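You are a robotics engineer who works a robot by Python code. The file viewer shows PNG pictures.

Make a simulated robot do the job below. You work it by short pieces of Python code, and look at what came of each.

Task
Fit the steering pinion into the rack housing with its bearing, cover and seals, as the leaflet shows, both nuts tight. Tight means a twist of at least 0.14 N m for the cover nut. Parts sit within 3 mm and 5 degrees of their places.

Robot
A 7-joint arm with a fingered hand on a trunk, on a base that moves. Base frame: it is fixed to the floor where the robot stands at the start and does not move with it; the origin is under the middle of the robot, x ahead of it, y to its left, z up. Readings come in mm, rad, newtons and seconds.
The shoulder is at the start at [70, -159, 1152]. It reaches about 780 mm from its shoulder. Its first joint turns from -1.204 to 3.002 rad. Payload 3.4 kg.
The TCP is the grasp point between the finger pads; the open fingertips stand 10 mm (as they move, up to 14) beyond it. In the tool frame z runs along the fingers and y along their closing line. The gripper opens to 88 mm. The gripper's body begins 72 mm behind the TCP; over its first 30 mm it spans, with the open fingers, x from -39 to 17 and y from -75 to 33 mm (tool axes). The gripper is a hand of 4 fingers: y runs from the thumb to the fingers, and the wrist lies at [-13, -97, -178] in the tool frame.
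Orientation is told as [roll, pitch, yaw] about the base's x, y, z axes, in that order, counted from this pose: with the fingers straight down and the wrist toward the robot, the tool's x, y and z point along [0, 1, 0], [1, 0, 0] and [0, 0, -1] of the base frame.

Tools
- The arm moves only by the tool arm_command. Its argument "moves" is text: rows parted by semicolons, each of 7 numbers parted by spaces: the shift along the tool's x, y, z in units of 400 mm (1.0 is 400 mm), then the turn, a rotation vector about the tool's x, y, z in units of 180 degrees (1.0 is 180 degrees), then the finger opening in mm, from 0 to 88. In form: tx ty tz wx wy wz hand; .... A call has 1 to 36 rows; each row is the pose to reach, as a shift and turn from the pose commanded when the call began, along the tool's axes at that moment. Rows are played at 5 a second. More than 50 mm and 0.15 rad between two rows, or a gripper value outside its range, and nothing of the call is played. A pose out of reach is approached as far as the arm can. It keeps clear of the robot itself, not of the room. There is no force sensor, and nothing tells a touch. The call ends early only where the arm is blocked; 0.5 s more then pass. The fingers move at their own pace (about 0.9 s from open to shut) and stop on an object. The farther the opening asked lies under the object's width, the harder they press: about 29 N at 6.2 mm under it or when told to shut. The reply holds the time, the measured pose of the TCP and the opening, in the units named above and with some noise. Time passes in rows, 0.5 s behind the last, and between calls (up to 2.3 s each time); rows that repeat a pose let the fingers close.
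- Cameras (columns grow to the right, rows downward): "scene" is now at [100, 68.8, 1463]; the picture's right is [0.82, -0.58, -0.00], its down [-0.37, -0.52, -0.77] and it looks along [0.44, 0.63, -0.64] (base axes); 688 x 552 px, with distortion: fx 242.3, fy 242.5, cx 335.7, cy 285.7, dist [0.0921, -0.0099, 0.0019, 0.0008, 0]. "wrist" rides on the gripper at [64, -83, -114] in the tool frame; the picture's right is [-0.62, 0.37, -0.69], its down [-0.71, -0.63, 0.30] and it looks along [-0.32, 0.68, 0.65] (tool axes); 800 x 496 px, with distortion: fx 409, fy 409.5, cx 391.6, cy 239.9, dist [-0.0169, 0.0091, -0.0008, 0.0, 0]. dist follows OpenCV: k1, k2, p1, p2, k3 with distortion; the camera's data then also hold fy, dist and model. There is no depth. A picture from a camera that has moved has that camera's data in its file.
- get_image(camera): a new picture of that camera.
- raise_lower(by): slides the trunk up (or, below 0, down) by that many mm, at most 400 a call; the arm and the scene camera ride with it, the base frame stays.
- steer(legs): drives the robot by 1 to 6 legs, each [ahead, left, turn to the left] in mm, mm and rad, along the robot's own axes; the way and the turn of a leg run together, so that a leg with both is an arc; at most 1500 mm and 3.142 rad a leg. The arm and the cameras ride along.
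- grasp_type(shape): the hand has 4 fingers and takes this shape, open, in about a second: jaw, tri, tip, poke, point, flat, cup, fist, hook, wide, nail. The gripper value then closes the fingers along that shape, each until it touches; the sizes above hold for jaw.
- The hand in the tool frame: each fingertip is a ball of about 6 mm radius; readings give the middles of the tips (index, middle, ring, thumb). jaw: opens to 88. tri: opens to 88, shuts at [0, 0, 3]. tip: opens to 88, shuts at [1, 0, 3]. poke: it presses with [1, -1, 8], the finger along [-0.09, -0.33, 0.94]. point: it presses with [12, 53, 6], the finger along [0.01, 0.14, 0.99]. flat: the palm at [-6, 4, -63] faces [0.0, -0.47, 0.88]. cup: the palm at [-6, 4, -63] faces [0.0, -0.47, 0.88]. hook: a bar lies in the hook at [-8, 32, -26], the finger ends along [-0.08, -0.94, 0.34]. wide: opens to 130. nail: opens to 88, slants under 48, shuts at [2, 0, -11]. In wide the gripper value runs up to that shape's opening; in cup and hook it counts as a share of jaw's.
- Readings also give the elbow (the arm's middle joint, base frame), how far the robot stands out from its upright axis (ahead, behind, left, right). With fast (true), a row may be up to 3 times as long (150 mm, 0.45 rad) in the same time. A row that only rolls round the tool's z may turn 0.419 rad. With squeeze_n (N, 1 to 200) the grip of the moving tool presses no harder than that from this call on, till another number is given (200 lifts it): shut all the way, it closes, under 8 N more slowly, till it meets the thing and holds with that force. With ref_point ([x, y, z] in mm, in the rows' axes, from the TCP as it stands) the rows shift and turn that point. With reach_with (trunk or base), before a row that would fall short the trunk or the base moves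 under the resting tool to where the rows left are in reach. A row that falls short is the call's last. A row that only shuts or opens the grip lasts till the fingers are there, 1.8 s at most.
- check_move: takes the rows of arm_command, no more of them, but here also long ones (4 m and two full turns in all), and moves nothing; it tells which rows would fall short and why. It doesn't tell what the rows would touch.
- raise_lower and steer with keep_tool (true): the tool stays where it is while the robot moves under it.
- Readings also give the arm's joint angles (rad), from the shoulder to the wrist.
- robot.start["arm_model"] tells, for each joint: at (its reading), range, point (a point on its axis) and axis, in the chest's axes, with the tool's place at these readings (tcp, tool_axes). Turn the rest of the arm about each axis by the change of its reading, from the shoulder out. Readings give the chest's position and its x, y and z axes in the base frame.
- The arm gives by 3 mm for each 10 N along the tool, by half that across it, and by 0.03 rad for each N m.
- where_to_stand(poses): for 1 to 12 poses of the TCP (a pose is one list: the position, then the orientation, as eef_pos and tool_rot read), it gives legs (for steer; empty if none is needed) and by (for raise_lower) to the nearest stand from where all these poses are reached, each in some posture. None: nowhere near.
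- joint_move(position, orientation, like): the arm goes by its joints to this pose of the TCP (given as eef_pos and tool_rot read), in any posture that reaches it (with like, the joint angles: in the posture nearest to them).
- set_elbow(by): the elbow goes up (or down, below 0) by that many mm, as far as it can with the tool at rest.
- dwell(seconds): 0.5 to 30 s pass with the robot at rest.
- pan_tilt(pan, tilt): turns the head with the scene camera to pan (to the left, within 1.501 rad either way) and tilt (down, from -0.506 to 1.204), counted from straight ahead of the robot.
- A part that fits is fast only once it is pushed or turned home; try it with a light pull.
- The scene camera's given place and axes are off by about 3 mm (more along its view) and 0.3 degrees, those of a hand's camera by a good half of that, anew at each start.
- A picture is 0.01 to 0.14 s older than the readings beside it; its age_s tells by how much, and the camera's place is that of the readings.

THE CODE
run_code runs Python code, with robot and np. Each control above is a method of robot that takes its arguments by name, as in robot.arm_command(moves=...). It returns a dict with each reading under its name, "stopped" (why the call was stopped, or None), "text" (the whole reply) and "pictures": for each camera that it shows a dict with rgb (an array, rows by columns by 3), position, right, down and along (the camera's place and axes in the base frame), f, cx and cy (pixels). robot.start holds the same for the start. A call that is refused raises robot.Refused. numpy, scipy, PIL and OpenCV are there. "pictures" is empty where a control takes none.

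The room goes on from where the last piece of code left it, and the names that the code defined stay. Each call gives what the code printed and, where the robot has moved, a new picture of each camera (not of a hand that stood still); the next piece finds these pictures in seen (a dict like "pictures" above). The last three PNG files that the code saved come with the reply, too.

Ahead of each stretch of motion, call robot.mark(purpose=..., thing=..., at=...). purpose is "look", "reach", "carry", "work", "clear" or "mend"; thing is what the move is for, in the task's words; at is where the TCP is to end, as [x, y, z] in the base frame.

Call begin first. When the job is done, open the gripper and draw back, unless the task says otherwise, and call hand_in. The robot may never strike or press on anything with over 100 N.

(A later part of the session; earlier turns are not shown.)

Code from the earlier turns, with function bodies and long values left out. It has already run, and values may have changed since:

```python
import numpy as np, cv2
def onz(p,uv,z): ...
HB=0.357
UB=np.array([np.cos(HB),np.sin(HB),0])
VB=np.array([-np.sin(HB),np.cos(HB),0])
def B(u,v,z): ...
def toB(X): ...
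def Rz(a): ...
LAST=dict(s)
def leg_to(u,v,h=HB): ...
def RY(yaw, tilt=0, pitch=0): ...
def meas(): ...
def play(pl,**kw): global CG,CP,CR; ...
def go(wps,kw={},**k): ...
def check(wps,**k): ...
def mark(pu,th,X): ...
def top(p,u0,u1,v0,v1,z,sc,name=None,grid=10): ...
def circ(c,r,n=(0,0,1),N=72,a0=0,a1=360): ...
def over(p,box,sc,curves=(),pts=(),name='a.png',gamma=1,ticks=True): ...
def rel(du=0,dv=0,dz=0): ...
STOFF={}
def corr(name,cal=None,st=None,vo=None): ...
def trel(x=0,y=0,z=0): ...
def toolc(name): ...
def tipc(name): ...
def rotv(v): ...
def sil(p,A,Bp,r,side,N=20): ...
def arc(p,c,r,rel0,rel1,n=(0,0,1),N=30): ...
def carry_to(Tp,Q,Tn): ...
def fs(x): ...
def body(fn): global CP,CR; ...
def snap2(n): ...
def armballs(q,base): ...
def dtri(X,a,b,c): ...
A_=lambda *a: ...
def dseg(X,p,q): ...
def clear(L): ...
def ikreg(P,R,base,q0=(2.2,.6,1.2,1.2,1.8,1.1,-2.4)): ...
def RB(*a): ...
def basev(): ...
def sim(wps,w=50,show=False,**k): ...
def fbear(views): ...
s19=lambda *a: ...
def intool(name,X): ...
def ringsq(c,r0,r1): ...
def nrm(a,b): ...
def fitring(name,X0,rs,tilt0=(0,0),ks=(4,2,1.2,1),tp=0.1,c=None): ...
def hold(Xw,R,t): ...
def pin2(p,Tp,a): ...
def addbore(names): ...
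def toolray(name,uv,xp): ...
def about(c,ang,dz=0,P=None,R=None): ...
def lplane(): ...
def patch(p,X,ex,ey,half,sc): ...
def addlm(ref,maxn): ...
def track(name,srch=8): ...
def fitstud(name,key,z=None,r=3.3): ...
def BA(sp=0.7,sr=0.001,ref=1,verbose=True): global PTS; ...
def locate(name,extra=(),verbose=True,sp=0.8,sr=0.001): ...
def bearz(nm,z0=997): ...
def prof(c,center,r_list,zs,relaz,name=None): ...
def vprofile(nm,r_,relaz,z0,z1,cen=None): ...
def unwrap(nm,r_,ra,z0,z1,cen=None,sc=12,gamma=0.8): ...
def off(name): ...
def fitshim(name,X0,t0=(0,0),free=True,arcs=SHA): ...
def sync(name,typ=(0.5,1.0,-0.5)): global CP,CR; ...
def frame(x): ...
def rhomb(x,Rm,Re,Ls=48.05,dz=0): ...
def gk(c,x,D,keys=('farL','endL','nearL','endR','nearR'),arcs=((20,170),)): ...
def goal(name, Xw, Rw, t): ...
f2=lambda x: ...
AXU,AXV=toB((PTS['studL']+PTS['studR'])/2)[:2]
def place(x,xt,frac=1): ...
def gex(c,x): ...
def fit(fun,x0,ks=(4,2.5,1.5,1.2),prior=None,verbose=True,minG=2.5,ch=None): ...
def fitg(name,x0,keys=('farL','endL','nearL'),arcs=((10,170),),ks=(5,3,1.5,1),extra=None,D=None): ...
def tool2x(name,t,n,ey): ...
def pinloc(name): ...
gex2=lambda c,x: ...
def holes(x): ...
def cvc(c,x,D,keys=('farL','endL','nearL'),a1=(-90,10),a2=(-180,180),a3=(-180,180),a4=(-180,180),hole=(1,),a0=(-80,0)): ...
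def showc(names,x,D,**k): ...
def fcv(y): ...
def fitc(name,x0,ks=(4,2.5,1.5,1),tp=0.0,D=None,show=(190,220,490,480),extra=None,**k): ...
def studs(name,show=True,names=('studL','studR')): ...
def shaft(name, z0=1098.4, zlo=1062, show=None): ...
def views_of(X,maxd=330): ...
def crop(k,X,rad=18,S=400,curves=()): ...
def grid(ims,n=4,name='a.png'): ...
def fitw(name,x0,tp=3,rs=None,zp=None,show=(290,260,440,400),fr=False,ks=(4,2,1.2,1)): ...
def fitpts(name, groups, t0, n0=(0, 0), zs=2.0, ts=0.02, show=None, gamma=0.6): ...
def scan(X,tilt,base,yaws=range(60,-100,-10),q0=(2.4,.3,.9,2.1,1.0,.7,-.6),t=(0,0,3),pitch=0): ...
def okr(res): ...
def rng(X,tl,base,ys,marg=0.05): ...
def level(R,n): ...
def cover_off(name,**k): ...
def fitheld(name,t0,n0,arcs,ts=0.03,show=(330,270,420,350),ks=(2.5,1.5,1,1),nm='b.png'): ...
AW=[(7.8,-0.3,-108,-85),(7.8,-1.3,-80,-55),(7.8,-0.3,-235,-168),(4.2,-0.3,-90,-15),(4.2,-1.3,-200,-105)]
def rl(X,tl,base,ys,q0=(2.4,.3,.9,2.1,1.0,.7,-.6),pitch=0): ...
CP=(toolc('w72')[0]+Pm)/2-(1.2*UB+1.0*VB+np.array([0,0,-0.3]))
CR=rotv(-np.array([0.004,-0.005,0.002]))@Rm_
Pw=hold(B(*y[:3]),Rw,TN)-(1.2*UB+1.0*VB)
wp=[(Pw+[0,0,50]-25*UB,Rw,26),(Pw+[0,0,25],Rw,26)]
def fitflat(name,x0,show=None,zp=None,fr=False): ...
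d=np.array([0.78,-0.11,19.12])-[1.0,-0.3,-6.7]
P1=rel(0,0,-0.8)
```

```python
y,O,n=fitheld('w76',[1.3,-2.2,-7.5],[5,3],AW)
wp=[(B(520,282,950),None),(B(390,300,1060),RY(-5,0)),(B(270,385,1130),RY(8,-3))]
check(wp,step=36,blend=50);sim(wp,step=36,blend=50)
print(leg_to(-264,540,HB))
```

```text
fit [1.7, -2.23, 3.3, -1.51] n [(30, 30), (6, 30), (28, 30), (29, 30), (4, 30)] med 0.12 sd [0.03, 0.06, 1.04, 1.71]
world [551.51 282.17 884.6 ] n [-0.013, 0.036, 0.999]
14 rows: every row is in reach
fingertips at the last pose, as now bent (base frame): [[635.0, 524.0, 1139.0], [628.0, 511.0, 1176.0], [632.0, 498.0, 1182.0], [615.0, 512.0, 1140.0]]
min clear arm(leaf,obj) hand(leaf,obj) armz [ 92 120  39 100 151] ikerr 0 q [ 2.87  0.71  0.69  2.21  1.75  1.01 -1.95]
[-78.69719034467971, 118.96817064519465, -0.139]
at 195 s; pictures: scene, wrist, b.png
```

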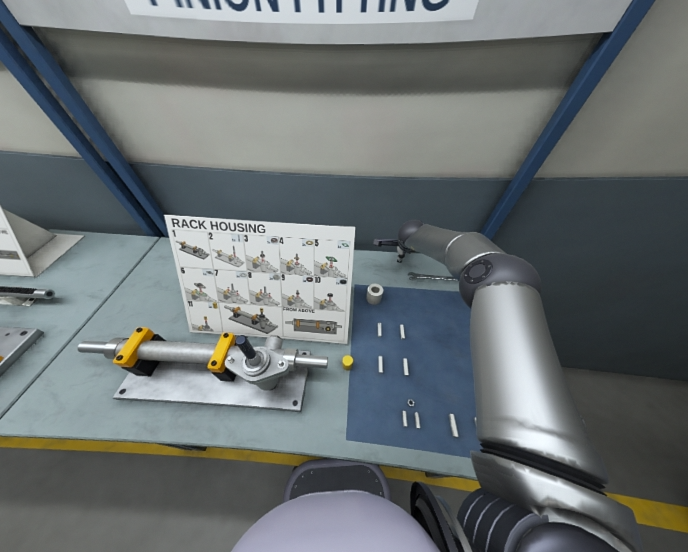

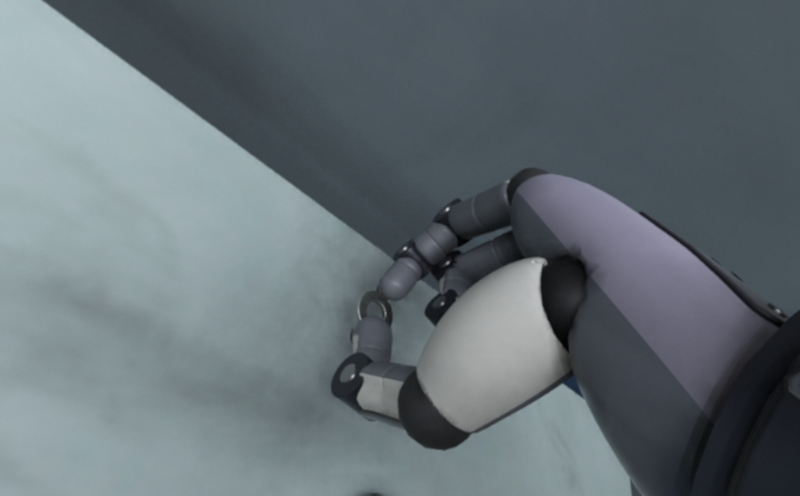

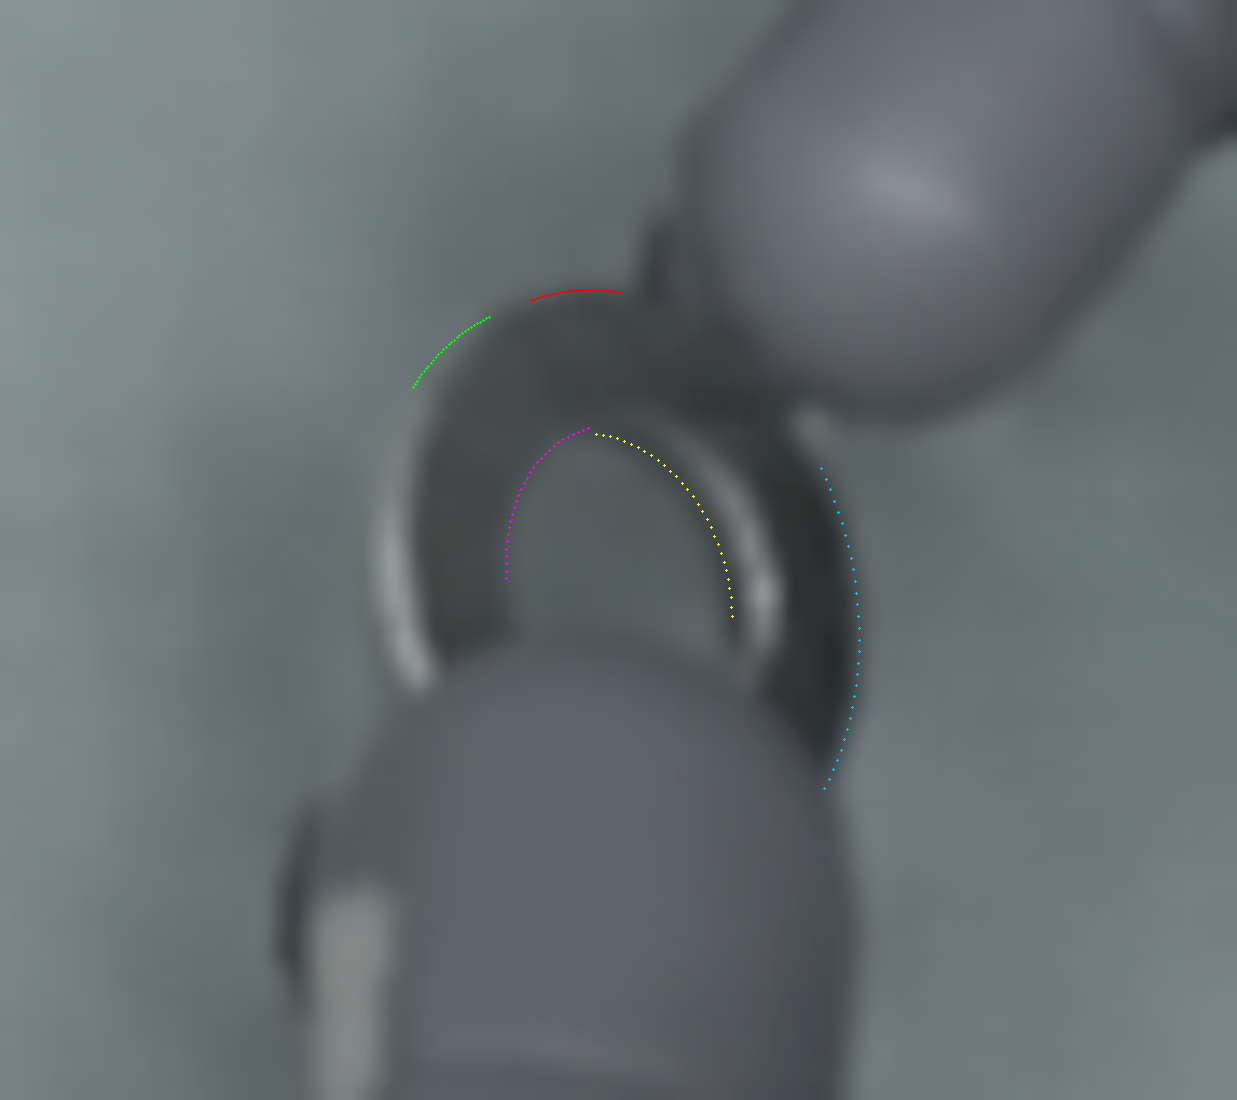

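```python
wp=[(B(520,282,950),None),(B(400,300,1055),RY(-5,0)),(B(285,380,1112),RY(8,-3))]
go(wp,step=36,blend=50)
r=body(lambda:robot.steer(legs=[leg_to(-264,540,HB)]))
print(r['stopped'],LAST['fingertips'])
CURST=6;STOFF[6]=np.zeros(3)
snap2('77')
try: locate('w77',sp=3,sr=.003)
except Exception as e: print('no locate',e)
print(toB(toolc('w77')[0]),toB(CP))
```

```text
t 198.3 tcp [ 283.57  379.42 1109.5 ] meas-cmd [-1.43 -0.58 -2.5 ] rot [0.0054, -0.005, 0.0004] w 10.0 q [2.838, 0.702, 0.637, 2.201, 1.679, 0.951, -1.925] chest z 1156.5
t 199.8 tcp [ 187.08  430.04 1108.2 ] meas-cmd [-1.95 -5.17 -3.8 ] rot [0.006, -0.0063, -0.0016] w 10.0 q [2.84, 0.7, 0.637, 2.203, 1.674, 0.951, -1.922] chest z 1157.4
base [-262.87  543.43    0.  ] 0.362
None [[3.3, 9.1, -11.5], [-6.8, -2.0, -47.9], [-20.3, -4.1, -54.2], [2.1, -14.3, -12.3]]
locate w77 10 rms 0.15 [0.6004, 0.2327, -0.3726, -0.0, -0.0009, 0.0007]
[ 187.51  428.4  1109.44] [ 189.03  435.21 1112.  ]
at 200 s; pictures: scene, wrist
```

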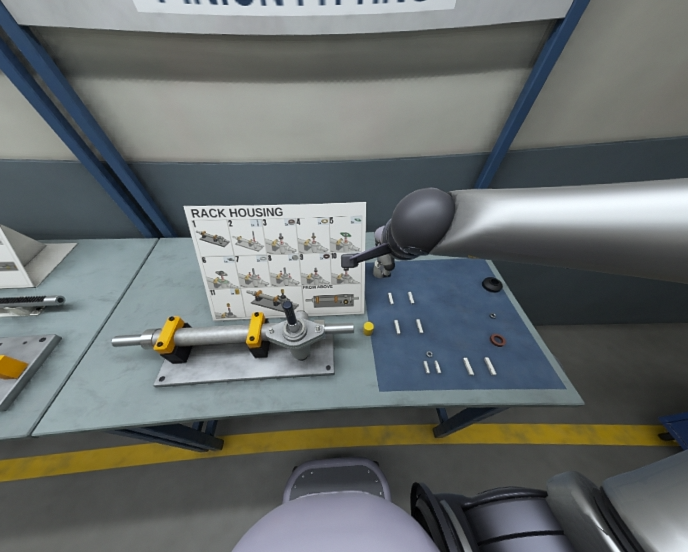

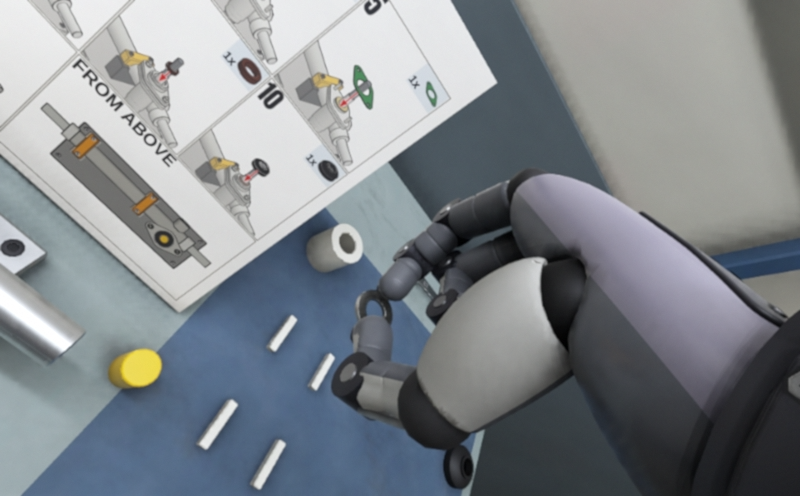

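```python
Pm,Rm_=meas();CP=(toolc('w77')[0]+Pm)/2-(-0.3*UB+0.3*VB+np.array([0,0,-0.5]));CR=rotv(-np.array([0.005,-0.005,0.0]))@Rm_
TW=np.array([1.7,-2.23,-7.5])
Rn=RY(0,-7)
Pn=hold(B(119,656.85,1024),Rn,TW)-(1.0*UB+1.0*VB-np.array([0,0,0.5]))
mark('carry','washer',Pn-[0,0,22])
wp=[(B(150,560,1128),Rn),(B(122,668,1125),Rn),(Pn+[0,0,30]+5*VB,Rn),(Pn,Rn)]
check(wp,step=[36,36,28,14],blend=[40,22,10]);sim(wp,step=[36,36,28,14],blend=[40,22,10],show=True)
```

```text
14 rows: every row is in reach
fingertips at the last pose, as now bent (base frame): [[402.0, 725.0, 1027.0], [393.0, 716.0, 1065.0], [396.0, 703.0, 1073.0], [381.0, 716.0, 1028.0]]
[ 184.43  439.97 1110.89] (286, 199, 149, 131, 239, 0) [ 2.84  0.66  0.65  2.2   1.7   0.95 -1.9 ]
[ 178.09  462.06 1114.04] (293, 187, 155, 121, 239, 0) [ 2.83  0.58  0.7   2.2   1.74  0.95 -1.85]
[ 168.59  495.2  1118.76] (304, 173, 166, 100, 239, 0) [ 2.83  0.47  0.77  2.17  1.8   0.97 -1.79]
[ 159.09  528.35 1123.44] (314, 165, 176, 73, 239, 0) [ 2.82  0.36  0.84  2.13  1.87  0.99 -1.74]
[ 149.79  561.74 1126.46] (323, 161, 186, 43, 239, 0) [ 2.82  0.25  0.91  2.08  1.93  1.01 -1.7 ]
[ 140.84  595.35 1127.01] (332, 161, 194, 20, 239, 0) [ 2.81  0.15  0.97  2.01  1.98  1.03 -1.67]
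[ 132.11  629.02 1126.08] (339, 165, 201, 19, 239, 0) [ 2.8   0.05  1.02  1.94  2.03  1.04 -1.64]
[ 123.44  661.4  1120.36] (343, 169, 206, 39, 239, 0) [ 2.79 -0.06  1.06  1.87  2.07  1.05 -1.61]
[ 121.3   664.15 1094.32] (332, 149, 195, 36, 239, 0) [ 2.79 -0.11  1.03  1.9   2.05  0.99 -1.54]
[ 120.69  660.78 1067.47] (319, 126, 182, 20, 239, 0) [ 2.78 -0.15  1.    1.95  2.01  0.92 -1.46]
[ 120.25  657.65 1043.97] (308, 107, 171, 12, 239, 0) [ 2.76 -0.19  0.97  1.98  1.96  0.86 -1.39]
[ 120.23  655.47 1030.61] (301, 96, 164, 10, 239, 0) [ 2.75 -0.21  0.95  2.    1.93  0.83 -1.35]
[ 120.23  653.99 1021.71] (297, 89, 160, 6, 239, 0) [ 2.75 -0.23  0.94  2.01  1.91  0.81 -1.31]
[ 120.23  653.25 1017.26] (295, 86, 157, 5, 239, 0) [ 2.74 -0.23  0.93  2.02  1.89  0.8  -1.3 ]
min clear arm(leaf,obj) hand(leaf,obj) armz [286  86 149   5 239] ikerr 0 q [ 2.74 -0.23  0.93  2.02  1.89  0.8  -1.3 ]
at 200 s; pictures: scene, wrist
```

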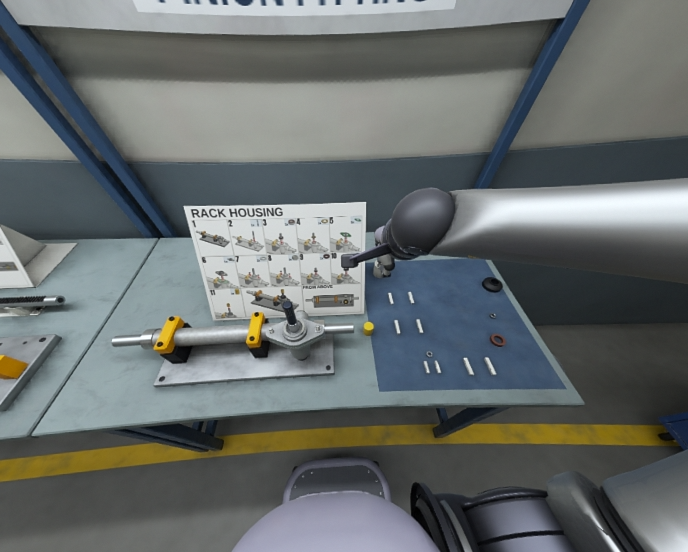

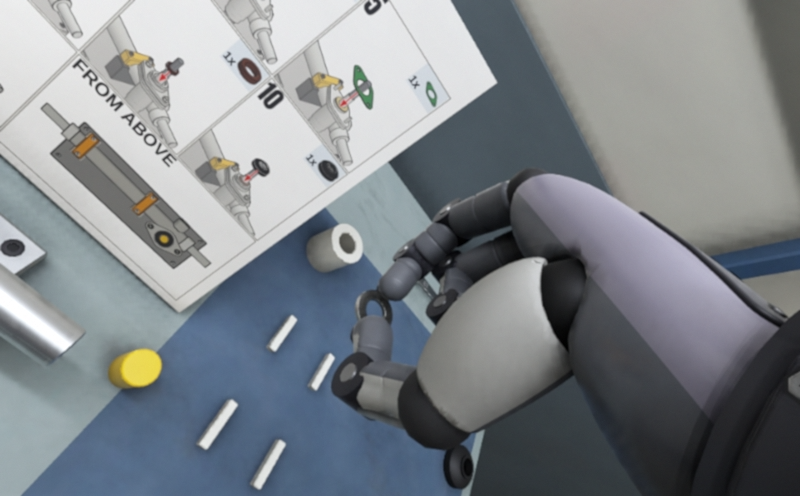

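```python
wp=[(B(150,560,1128),Rn),(B(122,668,1125),Rn),(Pn+[0,0,35]+5*VB,Rn),(Pn+[0,0,9]+1*VB,Rn)]
go(wp,step=[36,36,28,14],blend=[40,22,10])
print(LAST['fingertips'])
snap2('78')
try: locate('w78')
except Exception as e: print('no locate')
print('off',toB(toolc('w78')[0])-toB(CP))
P,R=toolc('w78')
a=over(corr('w78'),(290,260,420,380),6,[circ(P+R@TW,8,-R[:,2]),circ(PTS['studL'],3.3),circ(PTS['studL']-[0,0,13.8],4.25)],gamma=0.8,name=None)
b=over(corr('s78'),(220,250,350,370),6,[np.linspace(B(AXU,AXV,1000),B(AXU,AXV,1098),20)],gamma=0.8,name=None)
grid([a,b],2)
```

```text
t 203.6 tcp [ 118.71  658.22 1025.4 ] meas-cmd [-1.52  3.97 -0.86] rot [-0.0014, -0.0101, 0.004] w 9.9 q [2.538, -0.089, 1.065, 2.005, 1.702, 1.058, -1.255] chest z 1157.3
[[3.3, 9.1, -11.5], [-6.8, -2.0, -47.9], [-20.3, -4.1, -54.2], [2.1, -14.3, -12.3]]
locate w78 25 rms 0.26 [-0.0099, 0.1255, -0.4082, -0.0002, -0.0003, 0.001]
off [-1.1   2.58 -0.65]
at 204 s; pictures: scene, wrist, a.png
```

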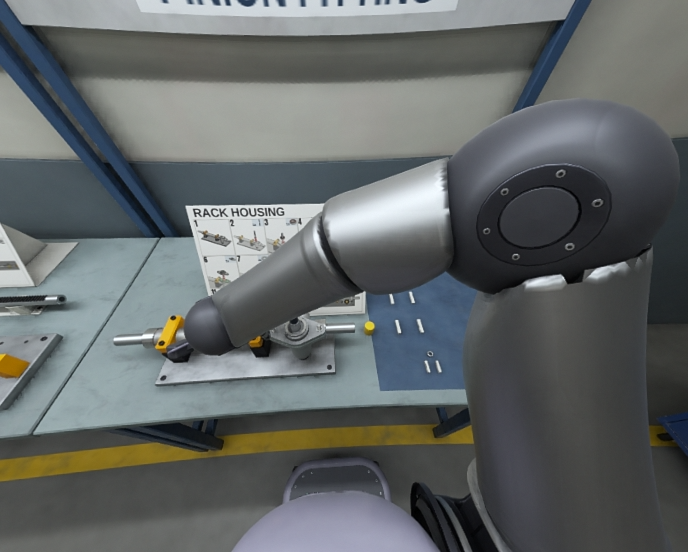

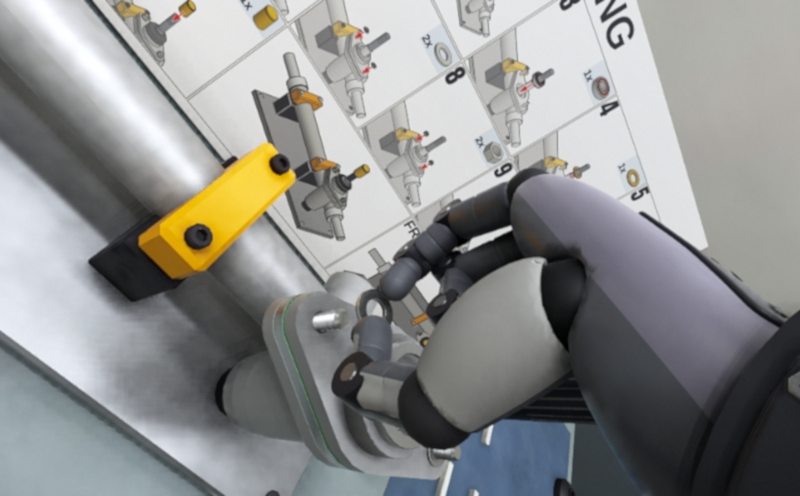

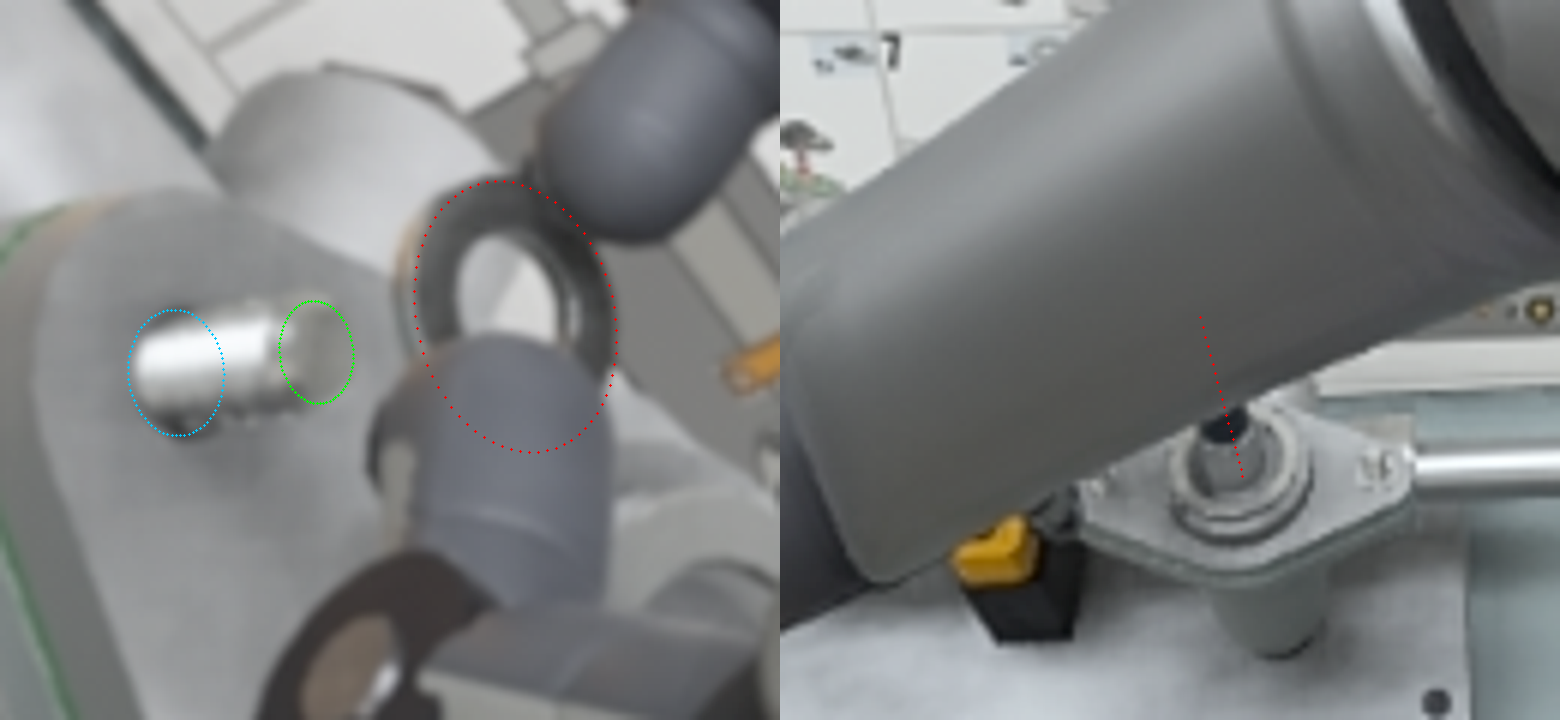

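```python
AW2=[(7.8,-0.3,-108,-85),(7.8,-0.3,-235,-168),(4.2,-0.3,-90,-15),(4.2,-1.3,-200,-105),(7.8,-1.3,-70,-10)]
y,O,n=fitheld('w78',[1.7,-2.23,-7.3],[4,0],AW2);d=toB(O)-toB(PTS['studL']);print(d)
c=corr('w78')
def studfit(name,s='studL',show=None,z0=1000,z1=1010):
    c=corr(name);X=toB(PTS[s])
    f=lambda y:[(c,sil(c,B(y[0],y[1],z0),B(y[0],y[1],z1),y[2],sd),0) for sd in(1,-1)]+[(c,arc(c,B(y[0],y[1],X[2]),y[3],120,240),0)]
    y=fit(f,[X[0],X[1],4,3.3],ks=(2,1.5,1),prior=lambda y:[(y[2]-4)*2,(y[3]-3.25)*10]);print('stud off',y[:2]-X[:2])
    if show: over(c,show,12,[q[1] for q in f(y)],gamma=0.8)
    return y
ys_=studfit('w78',show=(300,290,380,350))
```

```text
fit [2.14, -1.68, 9.12, -1.65] n [(27, 30), (27, 30), (30, 30), (30, 30), (25, 30)] med 0.23 sd [0.03, 0.08, 1.08, 2.06]
world [ 117.37  659.85 1032.57] n [-0.027, 0.215, 0.976]
[-1.65  3.   20.47]
fit [119.36, 656.83, 3.81, 3.25] n [(14, 20), (8, 20), (26, 30)] med 0.14 sd [0.07, 0.06, 0.04, 0.04]
stud off [ 0.34 -0.02]
at 204 s; pictures: b.png, a.png
```

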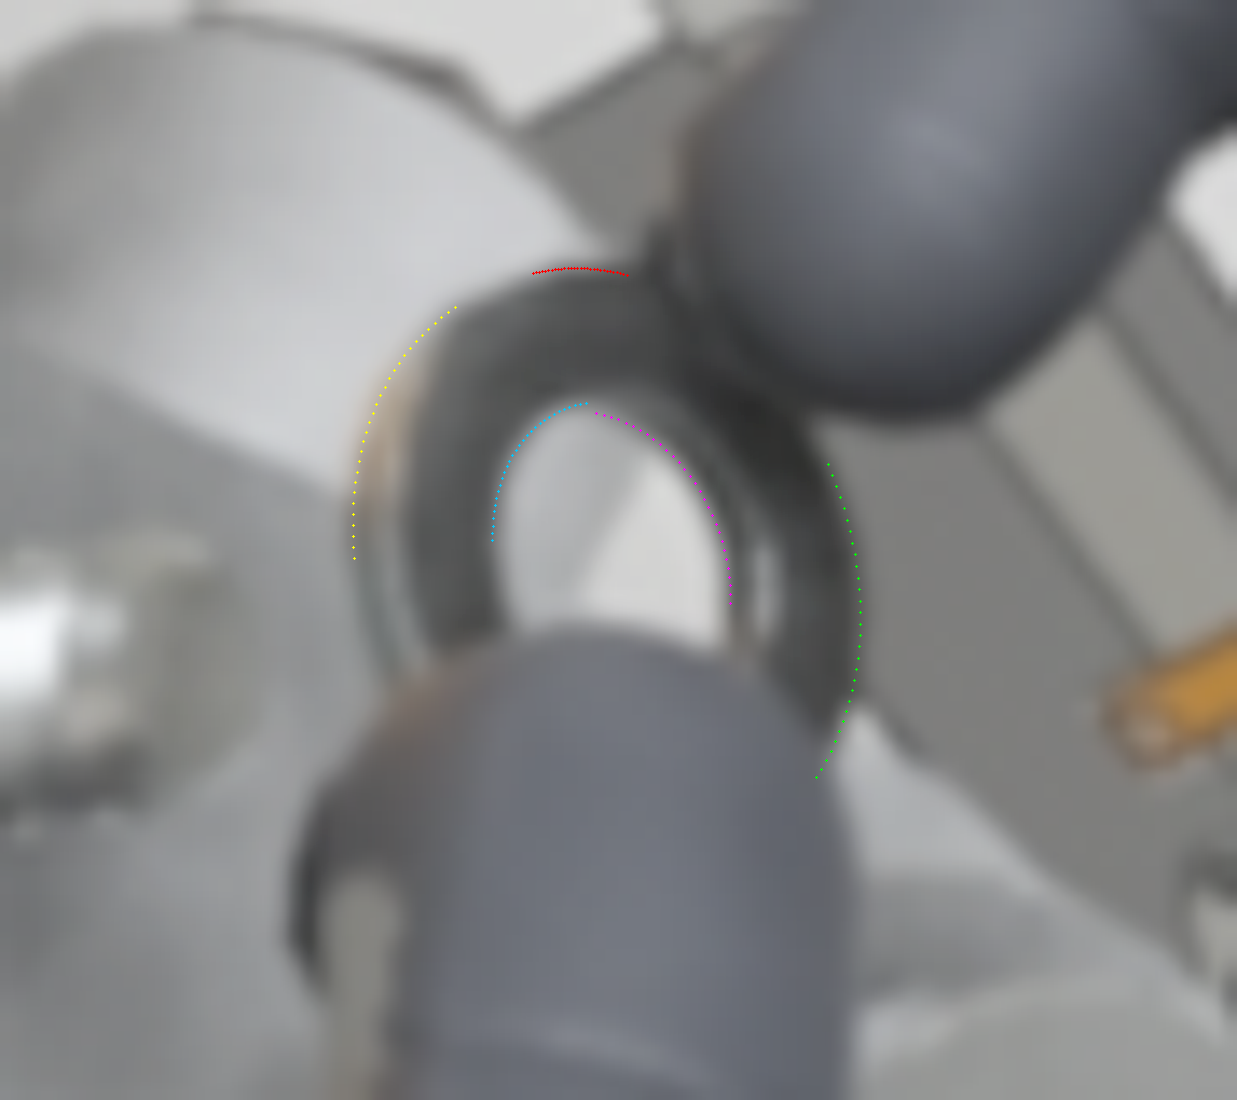

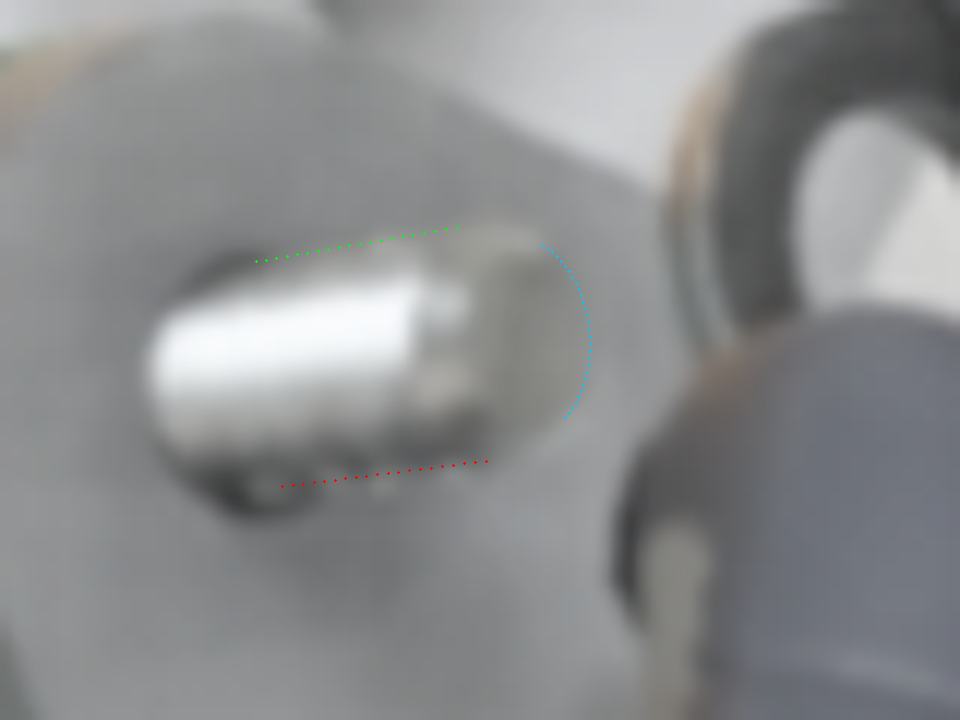

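```python
Q=rotv(UB*np.radians(1.0))
print((Rz(-HB)@(Q@n)).round(3))
Xt=O+1.85*UB-2.85*VB+np.array([0,0,-17.5])
Pn,Rn=carry_to(O,Q,Xt)
go([(Pn+[0,0,6],Rn),(Pn,Rn)],step=[8,4],blend=2)
snap2('79');locate('w79');print('off',toB(toolc('w79')[0])-toB(CP))
y,O,n=fitheld('w79',[2.1,-1.7,-7.3],[9,0],AW2,show=None);d=toB(O)-toB(PTS['studL']);print(d)
over(corr('w79'),(310,260,430,370),10,[circ(O,8,n),circ(O,4.3,n),circ(PTS['studL'],3.3),circ(PTS['studL']-[0,0,13.8],4.25)],gamma=0.8);
```

```text
[-0.03  0.2   0.98]
t 205.1 tcp [ 121.61  654.25 1009.  ] meas-cmd [-0.47  2.74  0.33] rot [-0.0018, -0.0103, 0.003] w 9.9 q [2.515, -0.101, 1.028, 2.03, 1.644, 1.019, -1.192] chest z 1157.3
locate w79 21 rms 0.24 [-0.7135, 1.3221, 0.1375, -0.0008, 0.0004, -0.0004]
off [-0.6   1.4  -0.21]
fit [2.05, -1.58, 8.52, -3.47] n [(30, 30), (25, 30), (14, 30), (1, 30), (16, 30)] med 0.17 sd [0.04, 0.1, 1.79, 3.09]
world [ 119.82  655.74 1015.47] n [-0.045, 0.194, 0.98]
[ 0.8  -1.11  3.37]
at 205 s; pictures: scene, wrist, a.png
```

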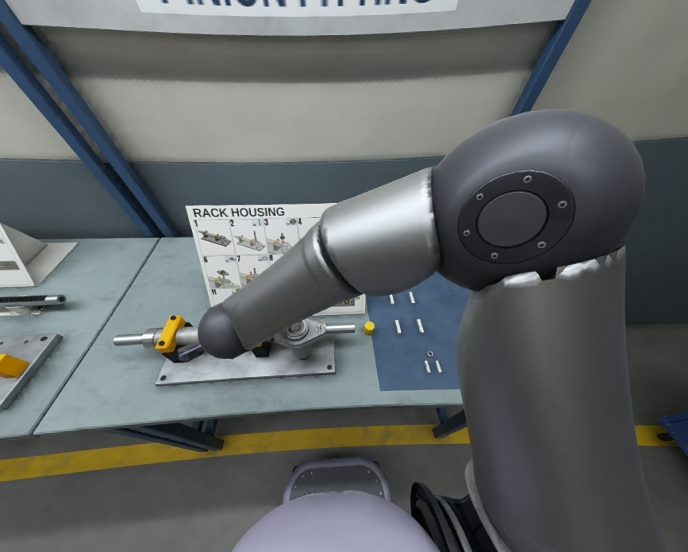

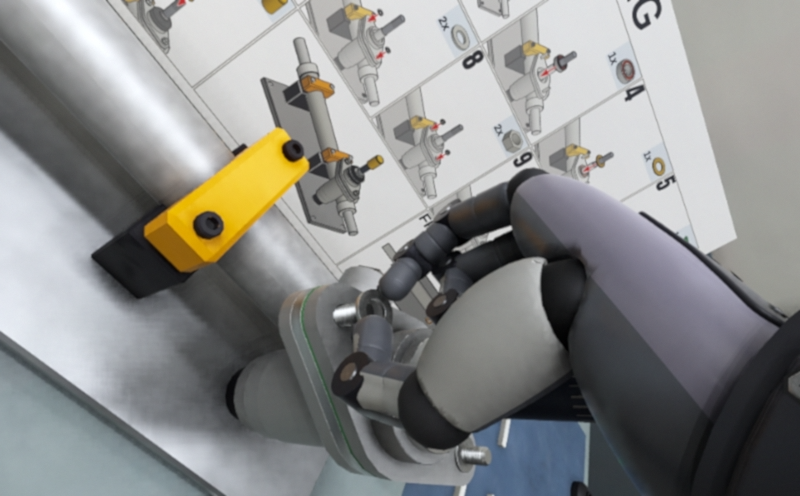

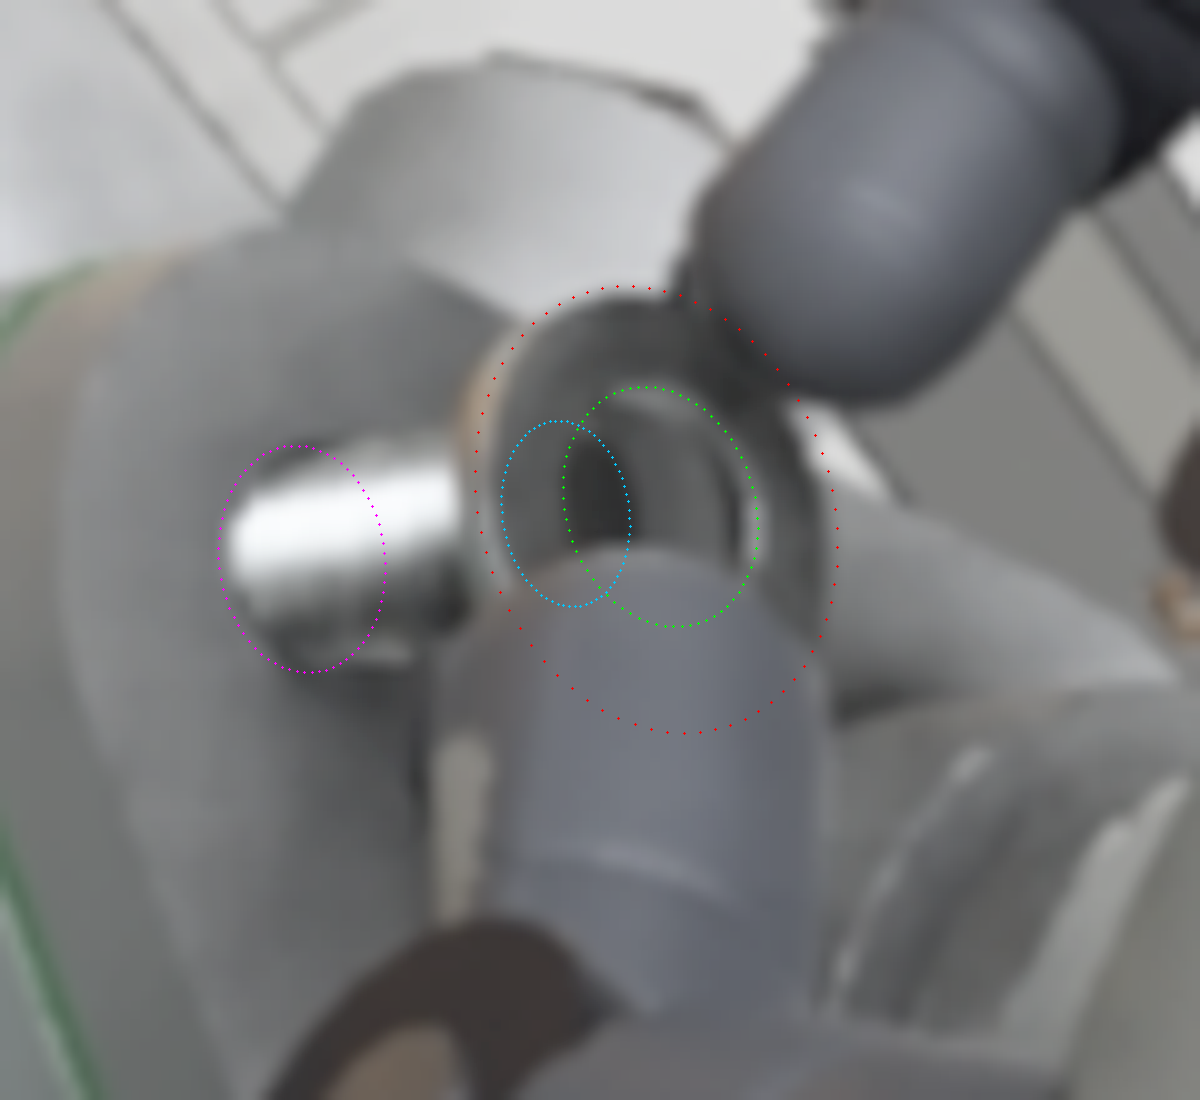

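```python
P0=rel(-0.65,1.2,0)
play([(P0-[0,0,z],CR.copy(),0) for z in (0.3,1.5,3,4.5,6,7.5)])
print(LAST['fingertips'])
snap2('80');locate('w80');print('off',toB(toolc('w80')[0])-toB(CP))
P,R=toolc('w80');O=P+R@[2.1,-1.6,-7.3];print(toB(O)-toB(PTS['studL']))
over(corr('w80'),(310,260,430,370),10,[circ(O,8,n),circ(PTS['studL'],3.3)],gamma=0.8);
```

```text
t 206.7 tcp [120.89 656.34 999.4 ] meas-cmd [-0.54  3.63 -1.77] rot [-0.0018, -0.0103, 0.003] w 9.9 q [2.503, -0.119, 1.018, 2.028, 1.627, 1.009, -1.168] chest z 1157.3
[[3.3, 9.1, -11.5], [-6.8, -2.0, -47.9], [-20.3, -4.1, -54.2], [2.1, -14.3, -12.3]]
locate w80 21 rms 0.24 [0.5974, 1.4793, -1.3755, -0.0006, 0.0001, 0.0013]
off [-0.16  1.26 -1.  ]
[ 0.57  0.   -4.93]
at 207 s; pictures: scene, wrist, a.png
```

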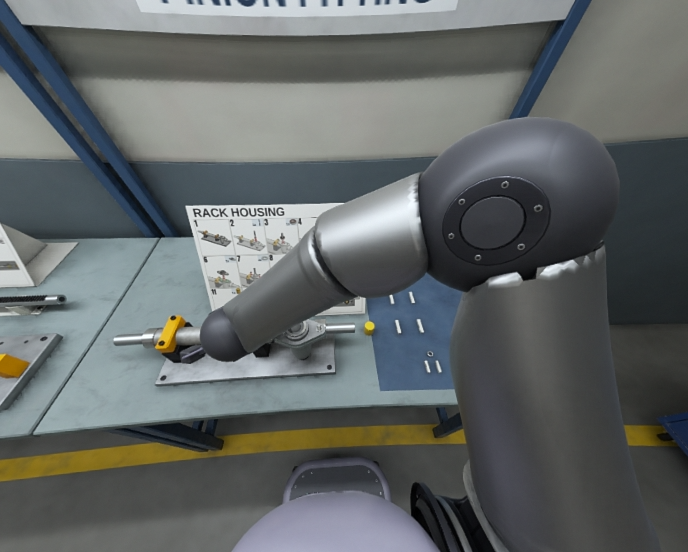

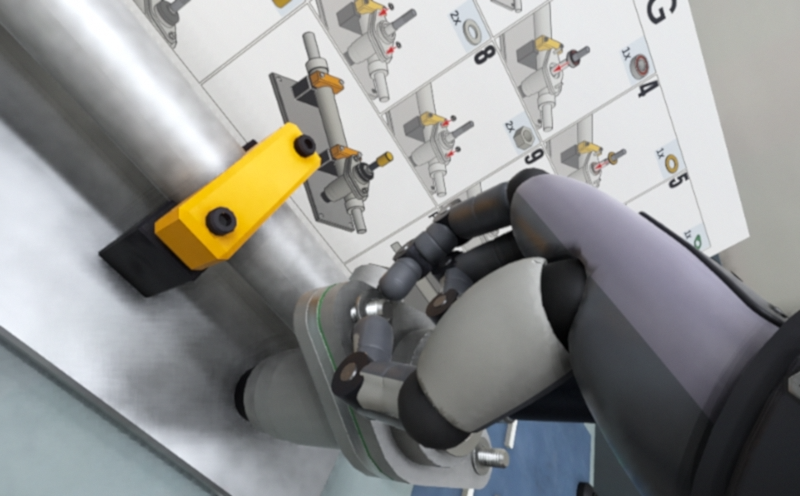

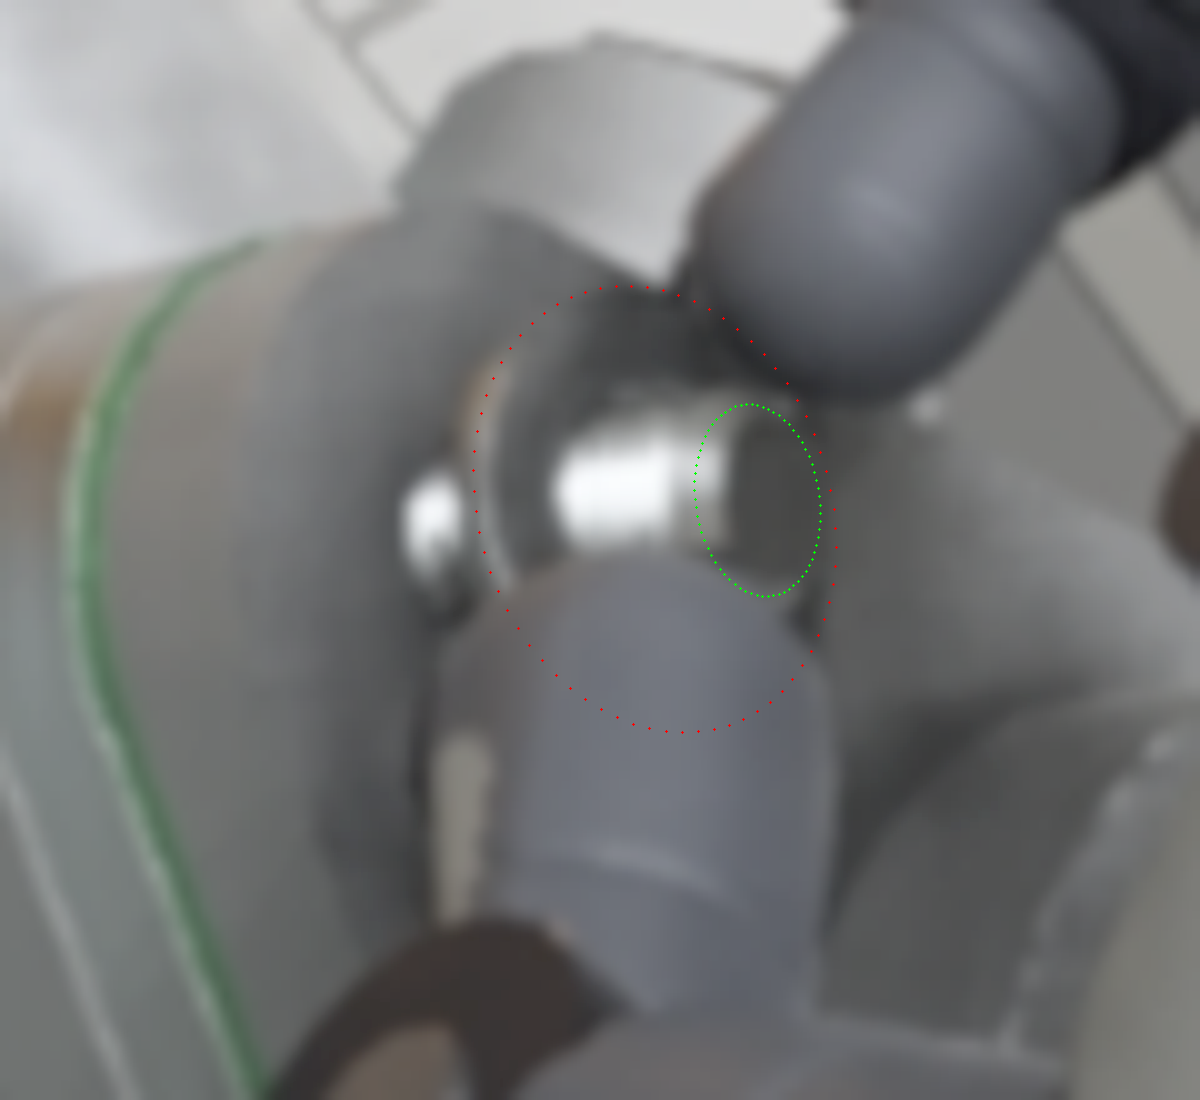

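```python
P0=rel(-0.3,0,-3.5)
mark('clear','washer',P0+[0,0,30]+4*VB)
play([(P0+[0,0,1.7],CR.copy(),0),(P0,CR.copy(),0),(P0,CR.copy(),24),(P0,CR.copy(),24),(P0+[0,0,2],CR.copy(),24),(P0+[0,0,9]+1*VB,CR.copy(),24),(P0+[0,0,20]+3*VB,CR.copy(),24),(P0+[0,0,30]+4*VB,CR.copy(),24)])
snap2('81');locate('w81')
c=corr('w81');over(c,(270,260,400,380),9,[circ(B(119,656.85,1000),8)],gamma=0.8);
```

```text
t 209.3 tcp [ 120.92  658.99 1026.1 ] meas-cmd [-0.21  2.28 -1.57] rot [-0.0018, -0.0103, 0.005] w 24.5 q [2.531, -0.08, 1.065, 2.009, 1.689, 1.052, -1.243] chest z 1157.3
locate w81 25 rms 0.2 [0.8659, 0.7651, 0.0517, -0.0004, 0.0008, 0.0002]
at 209 s; pictures: scene, wrist, a.png
```

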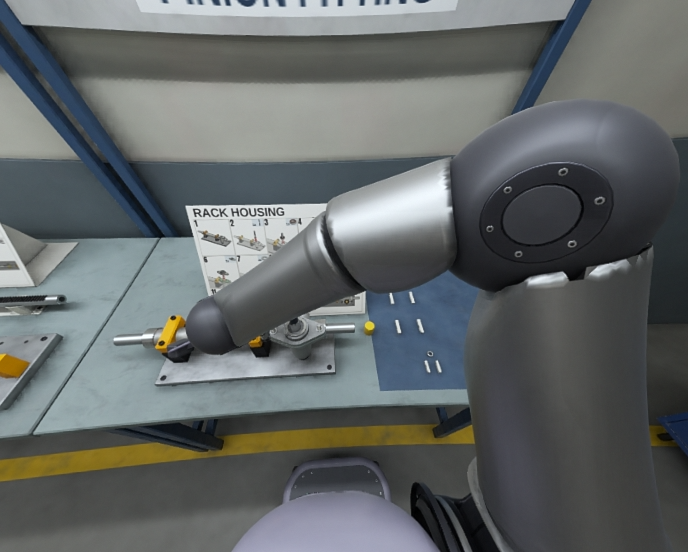

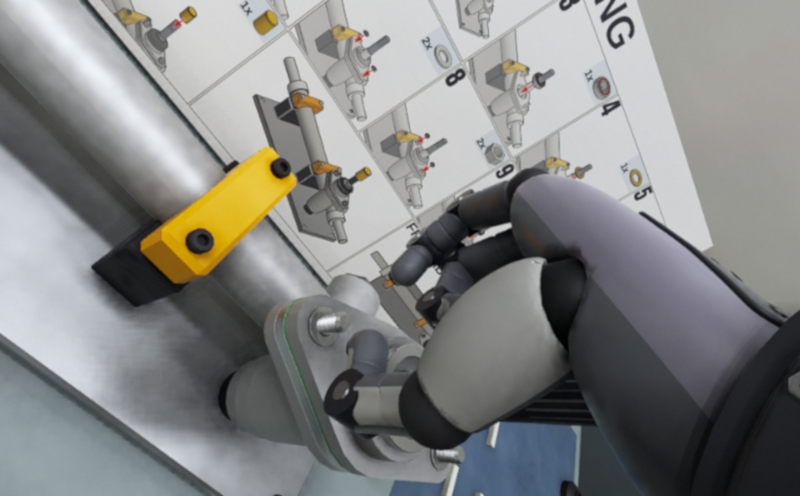

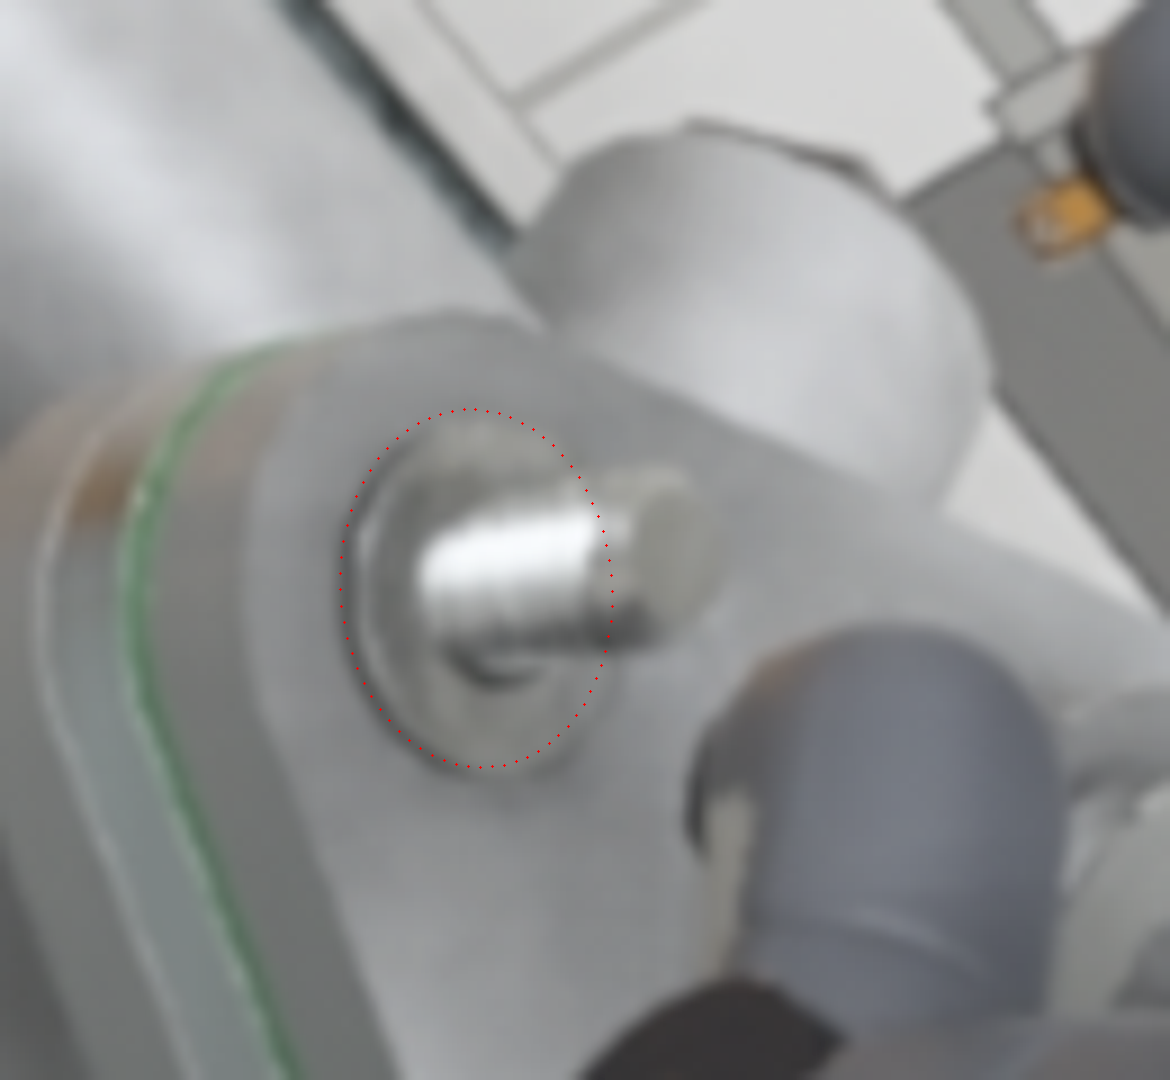

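```python
ims=[]
for k in ('s72','s73','s77','s57'):
    ims.append(top(corr(k),55,135,250,330,867,9))
grid(ims,2)
for k in ('w64','w65'):
    c=corr(k);print(k,[toB(onz(c,uv,868)) for uv in ([(378,440),(413,467)] if k=='w64' else [(420,448),(467,462)])])
```

```text
w64 [array([ 87.  , 304.99, 868.  ]), array([ 88.12, 283.91, 868.  ])]
w65 [array([ 80.7 , 308.21, 868.  ]), array([ 88.87, 284.61, 868.  ])]
at 209 s; pictures: a.png
```

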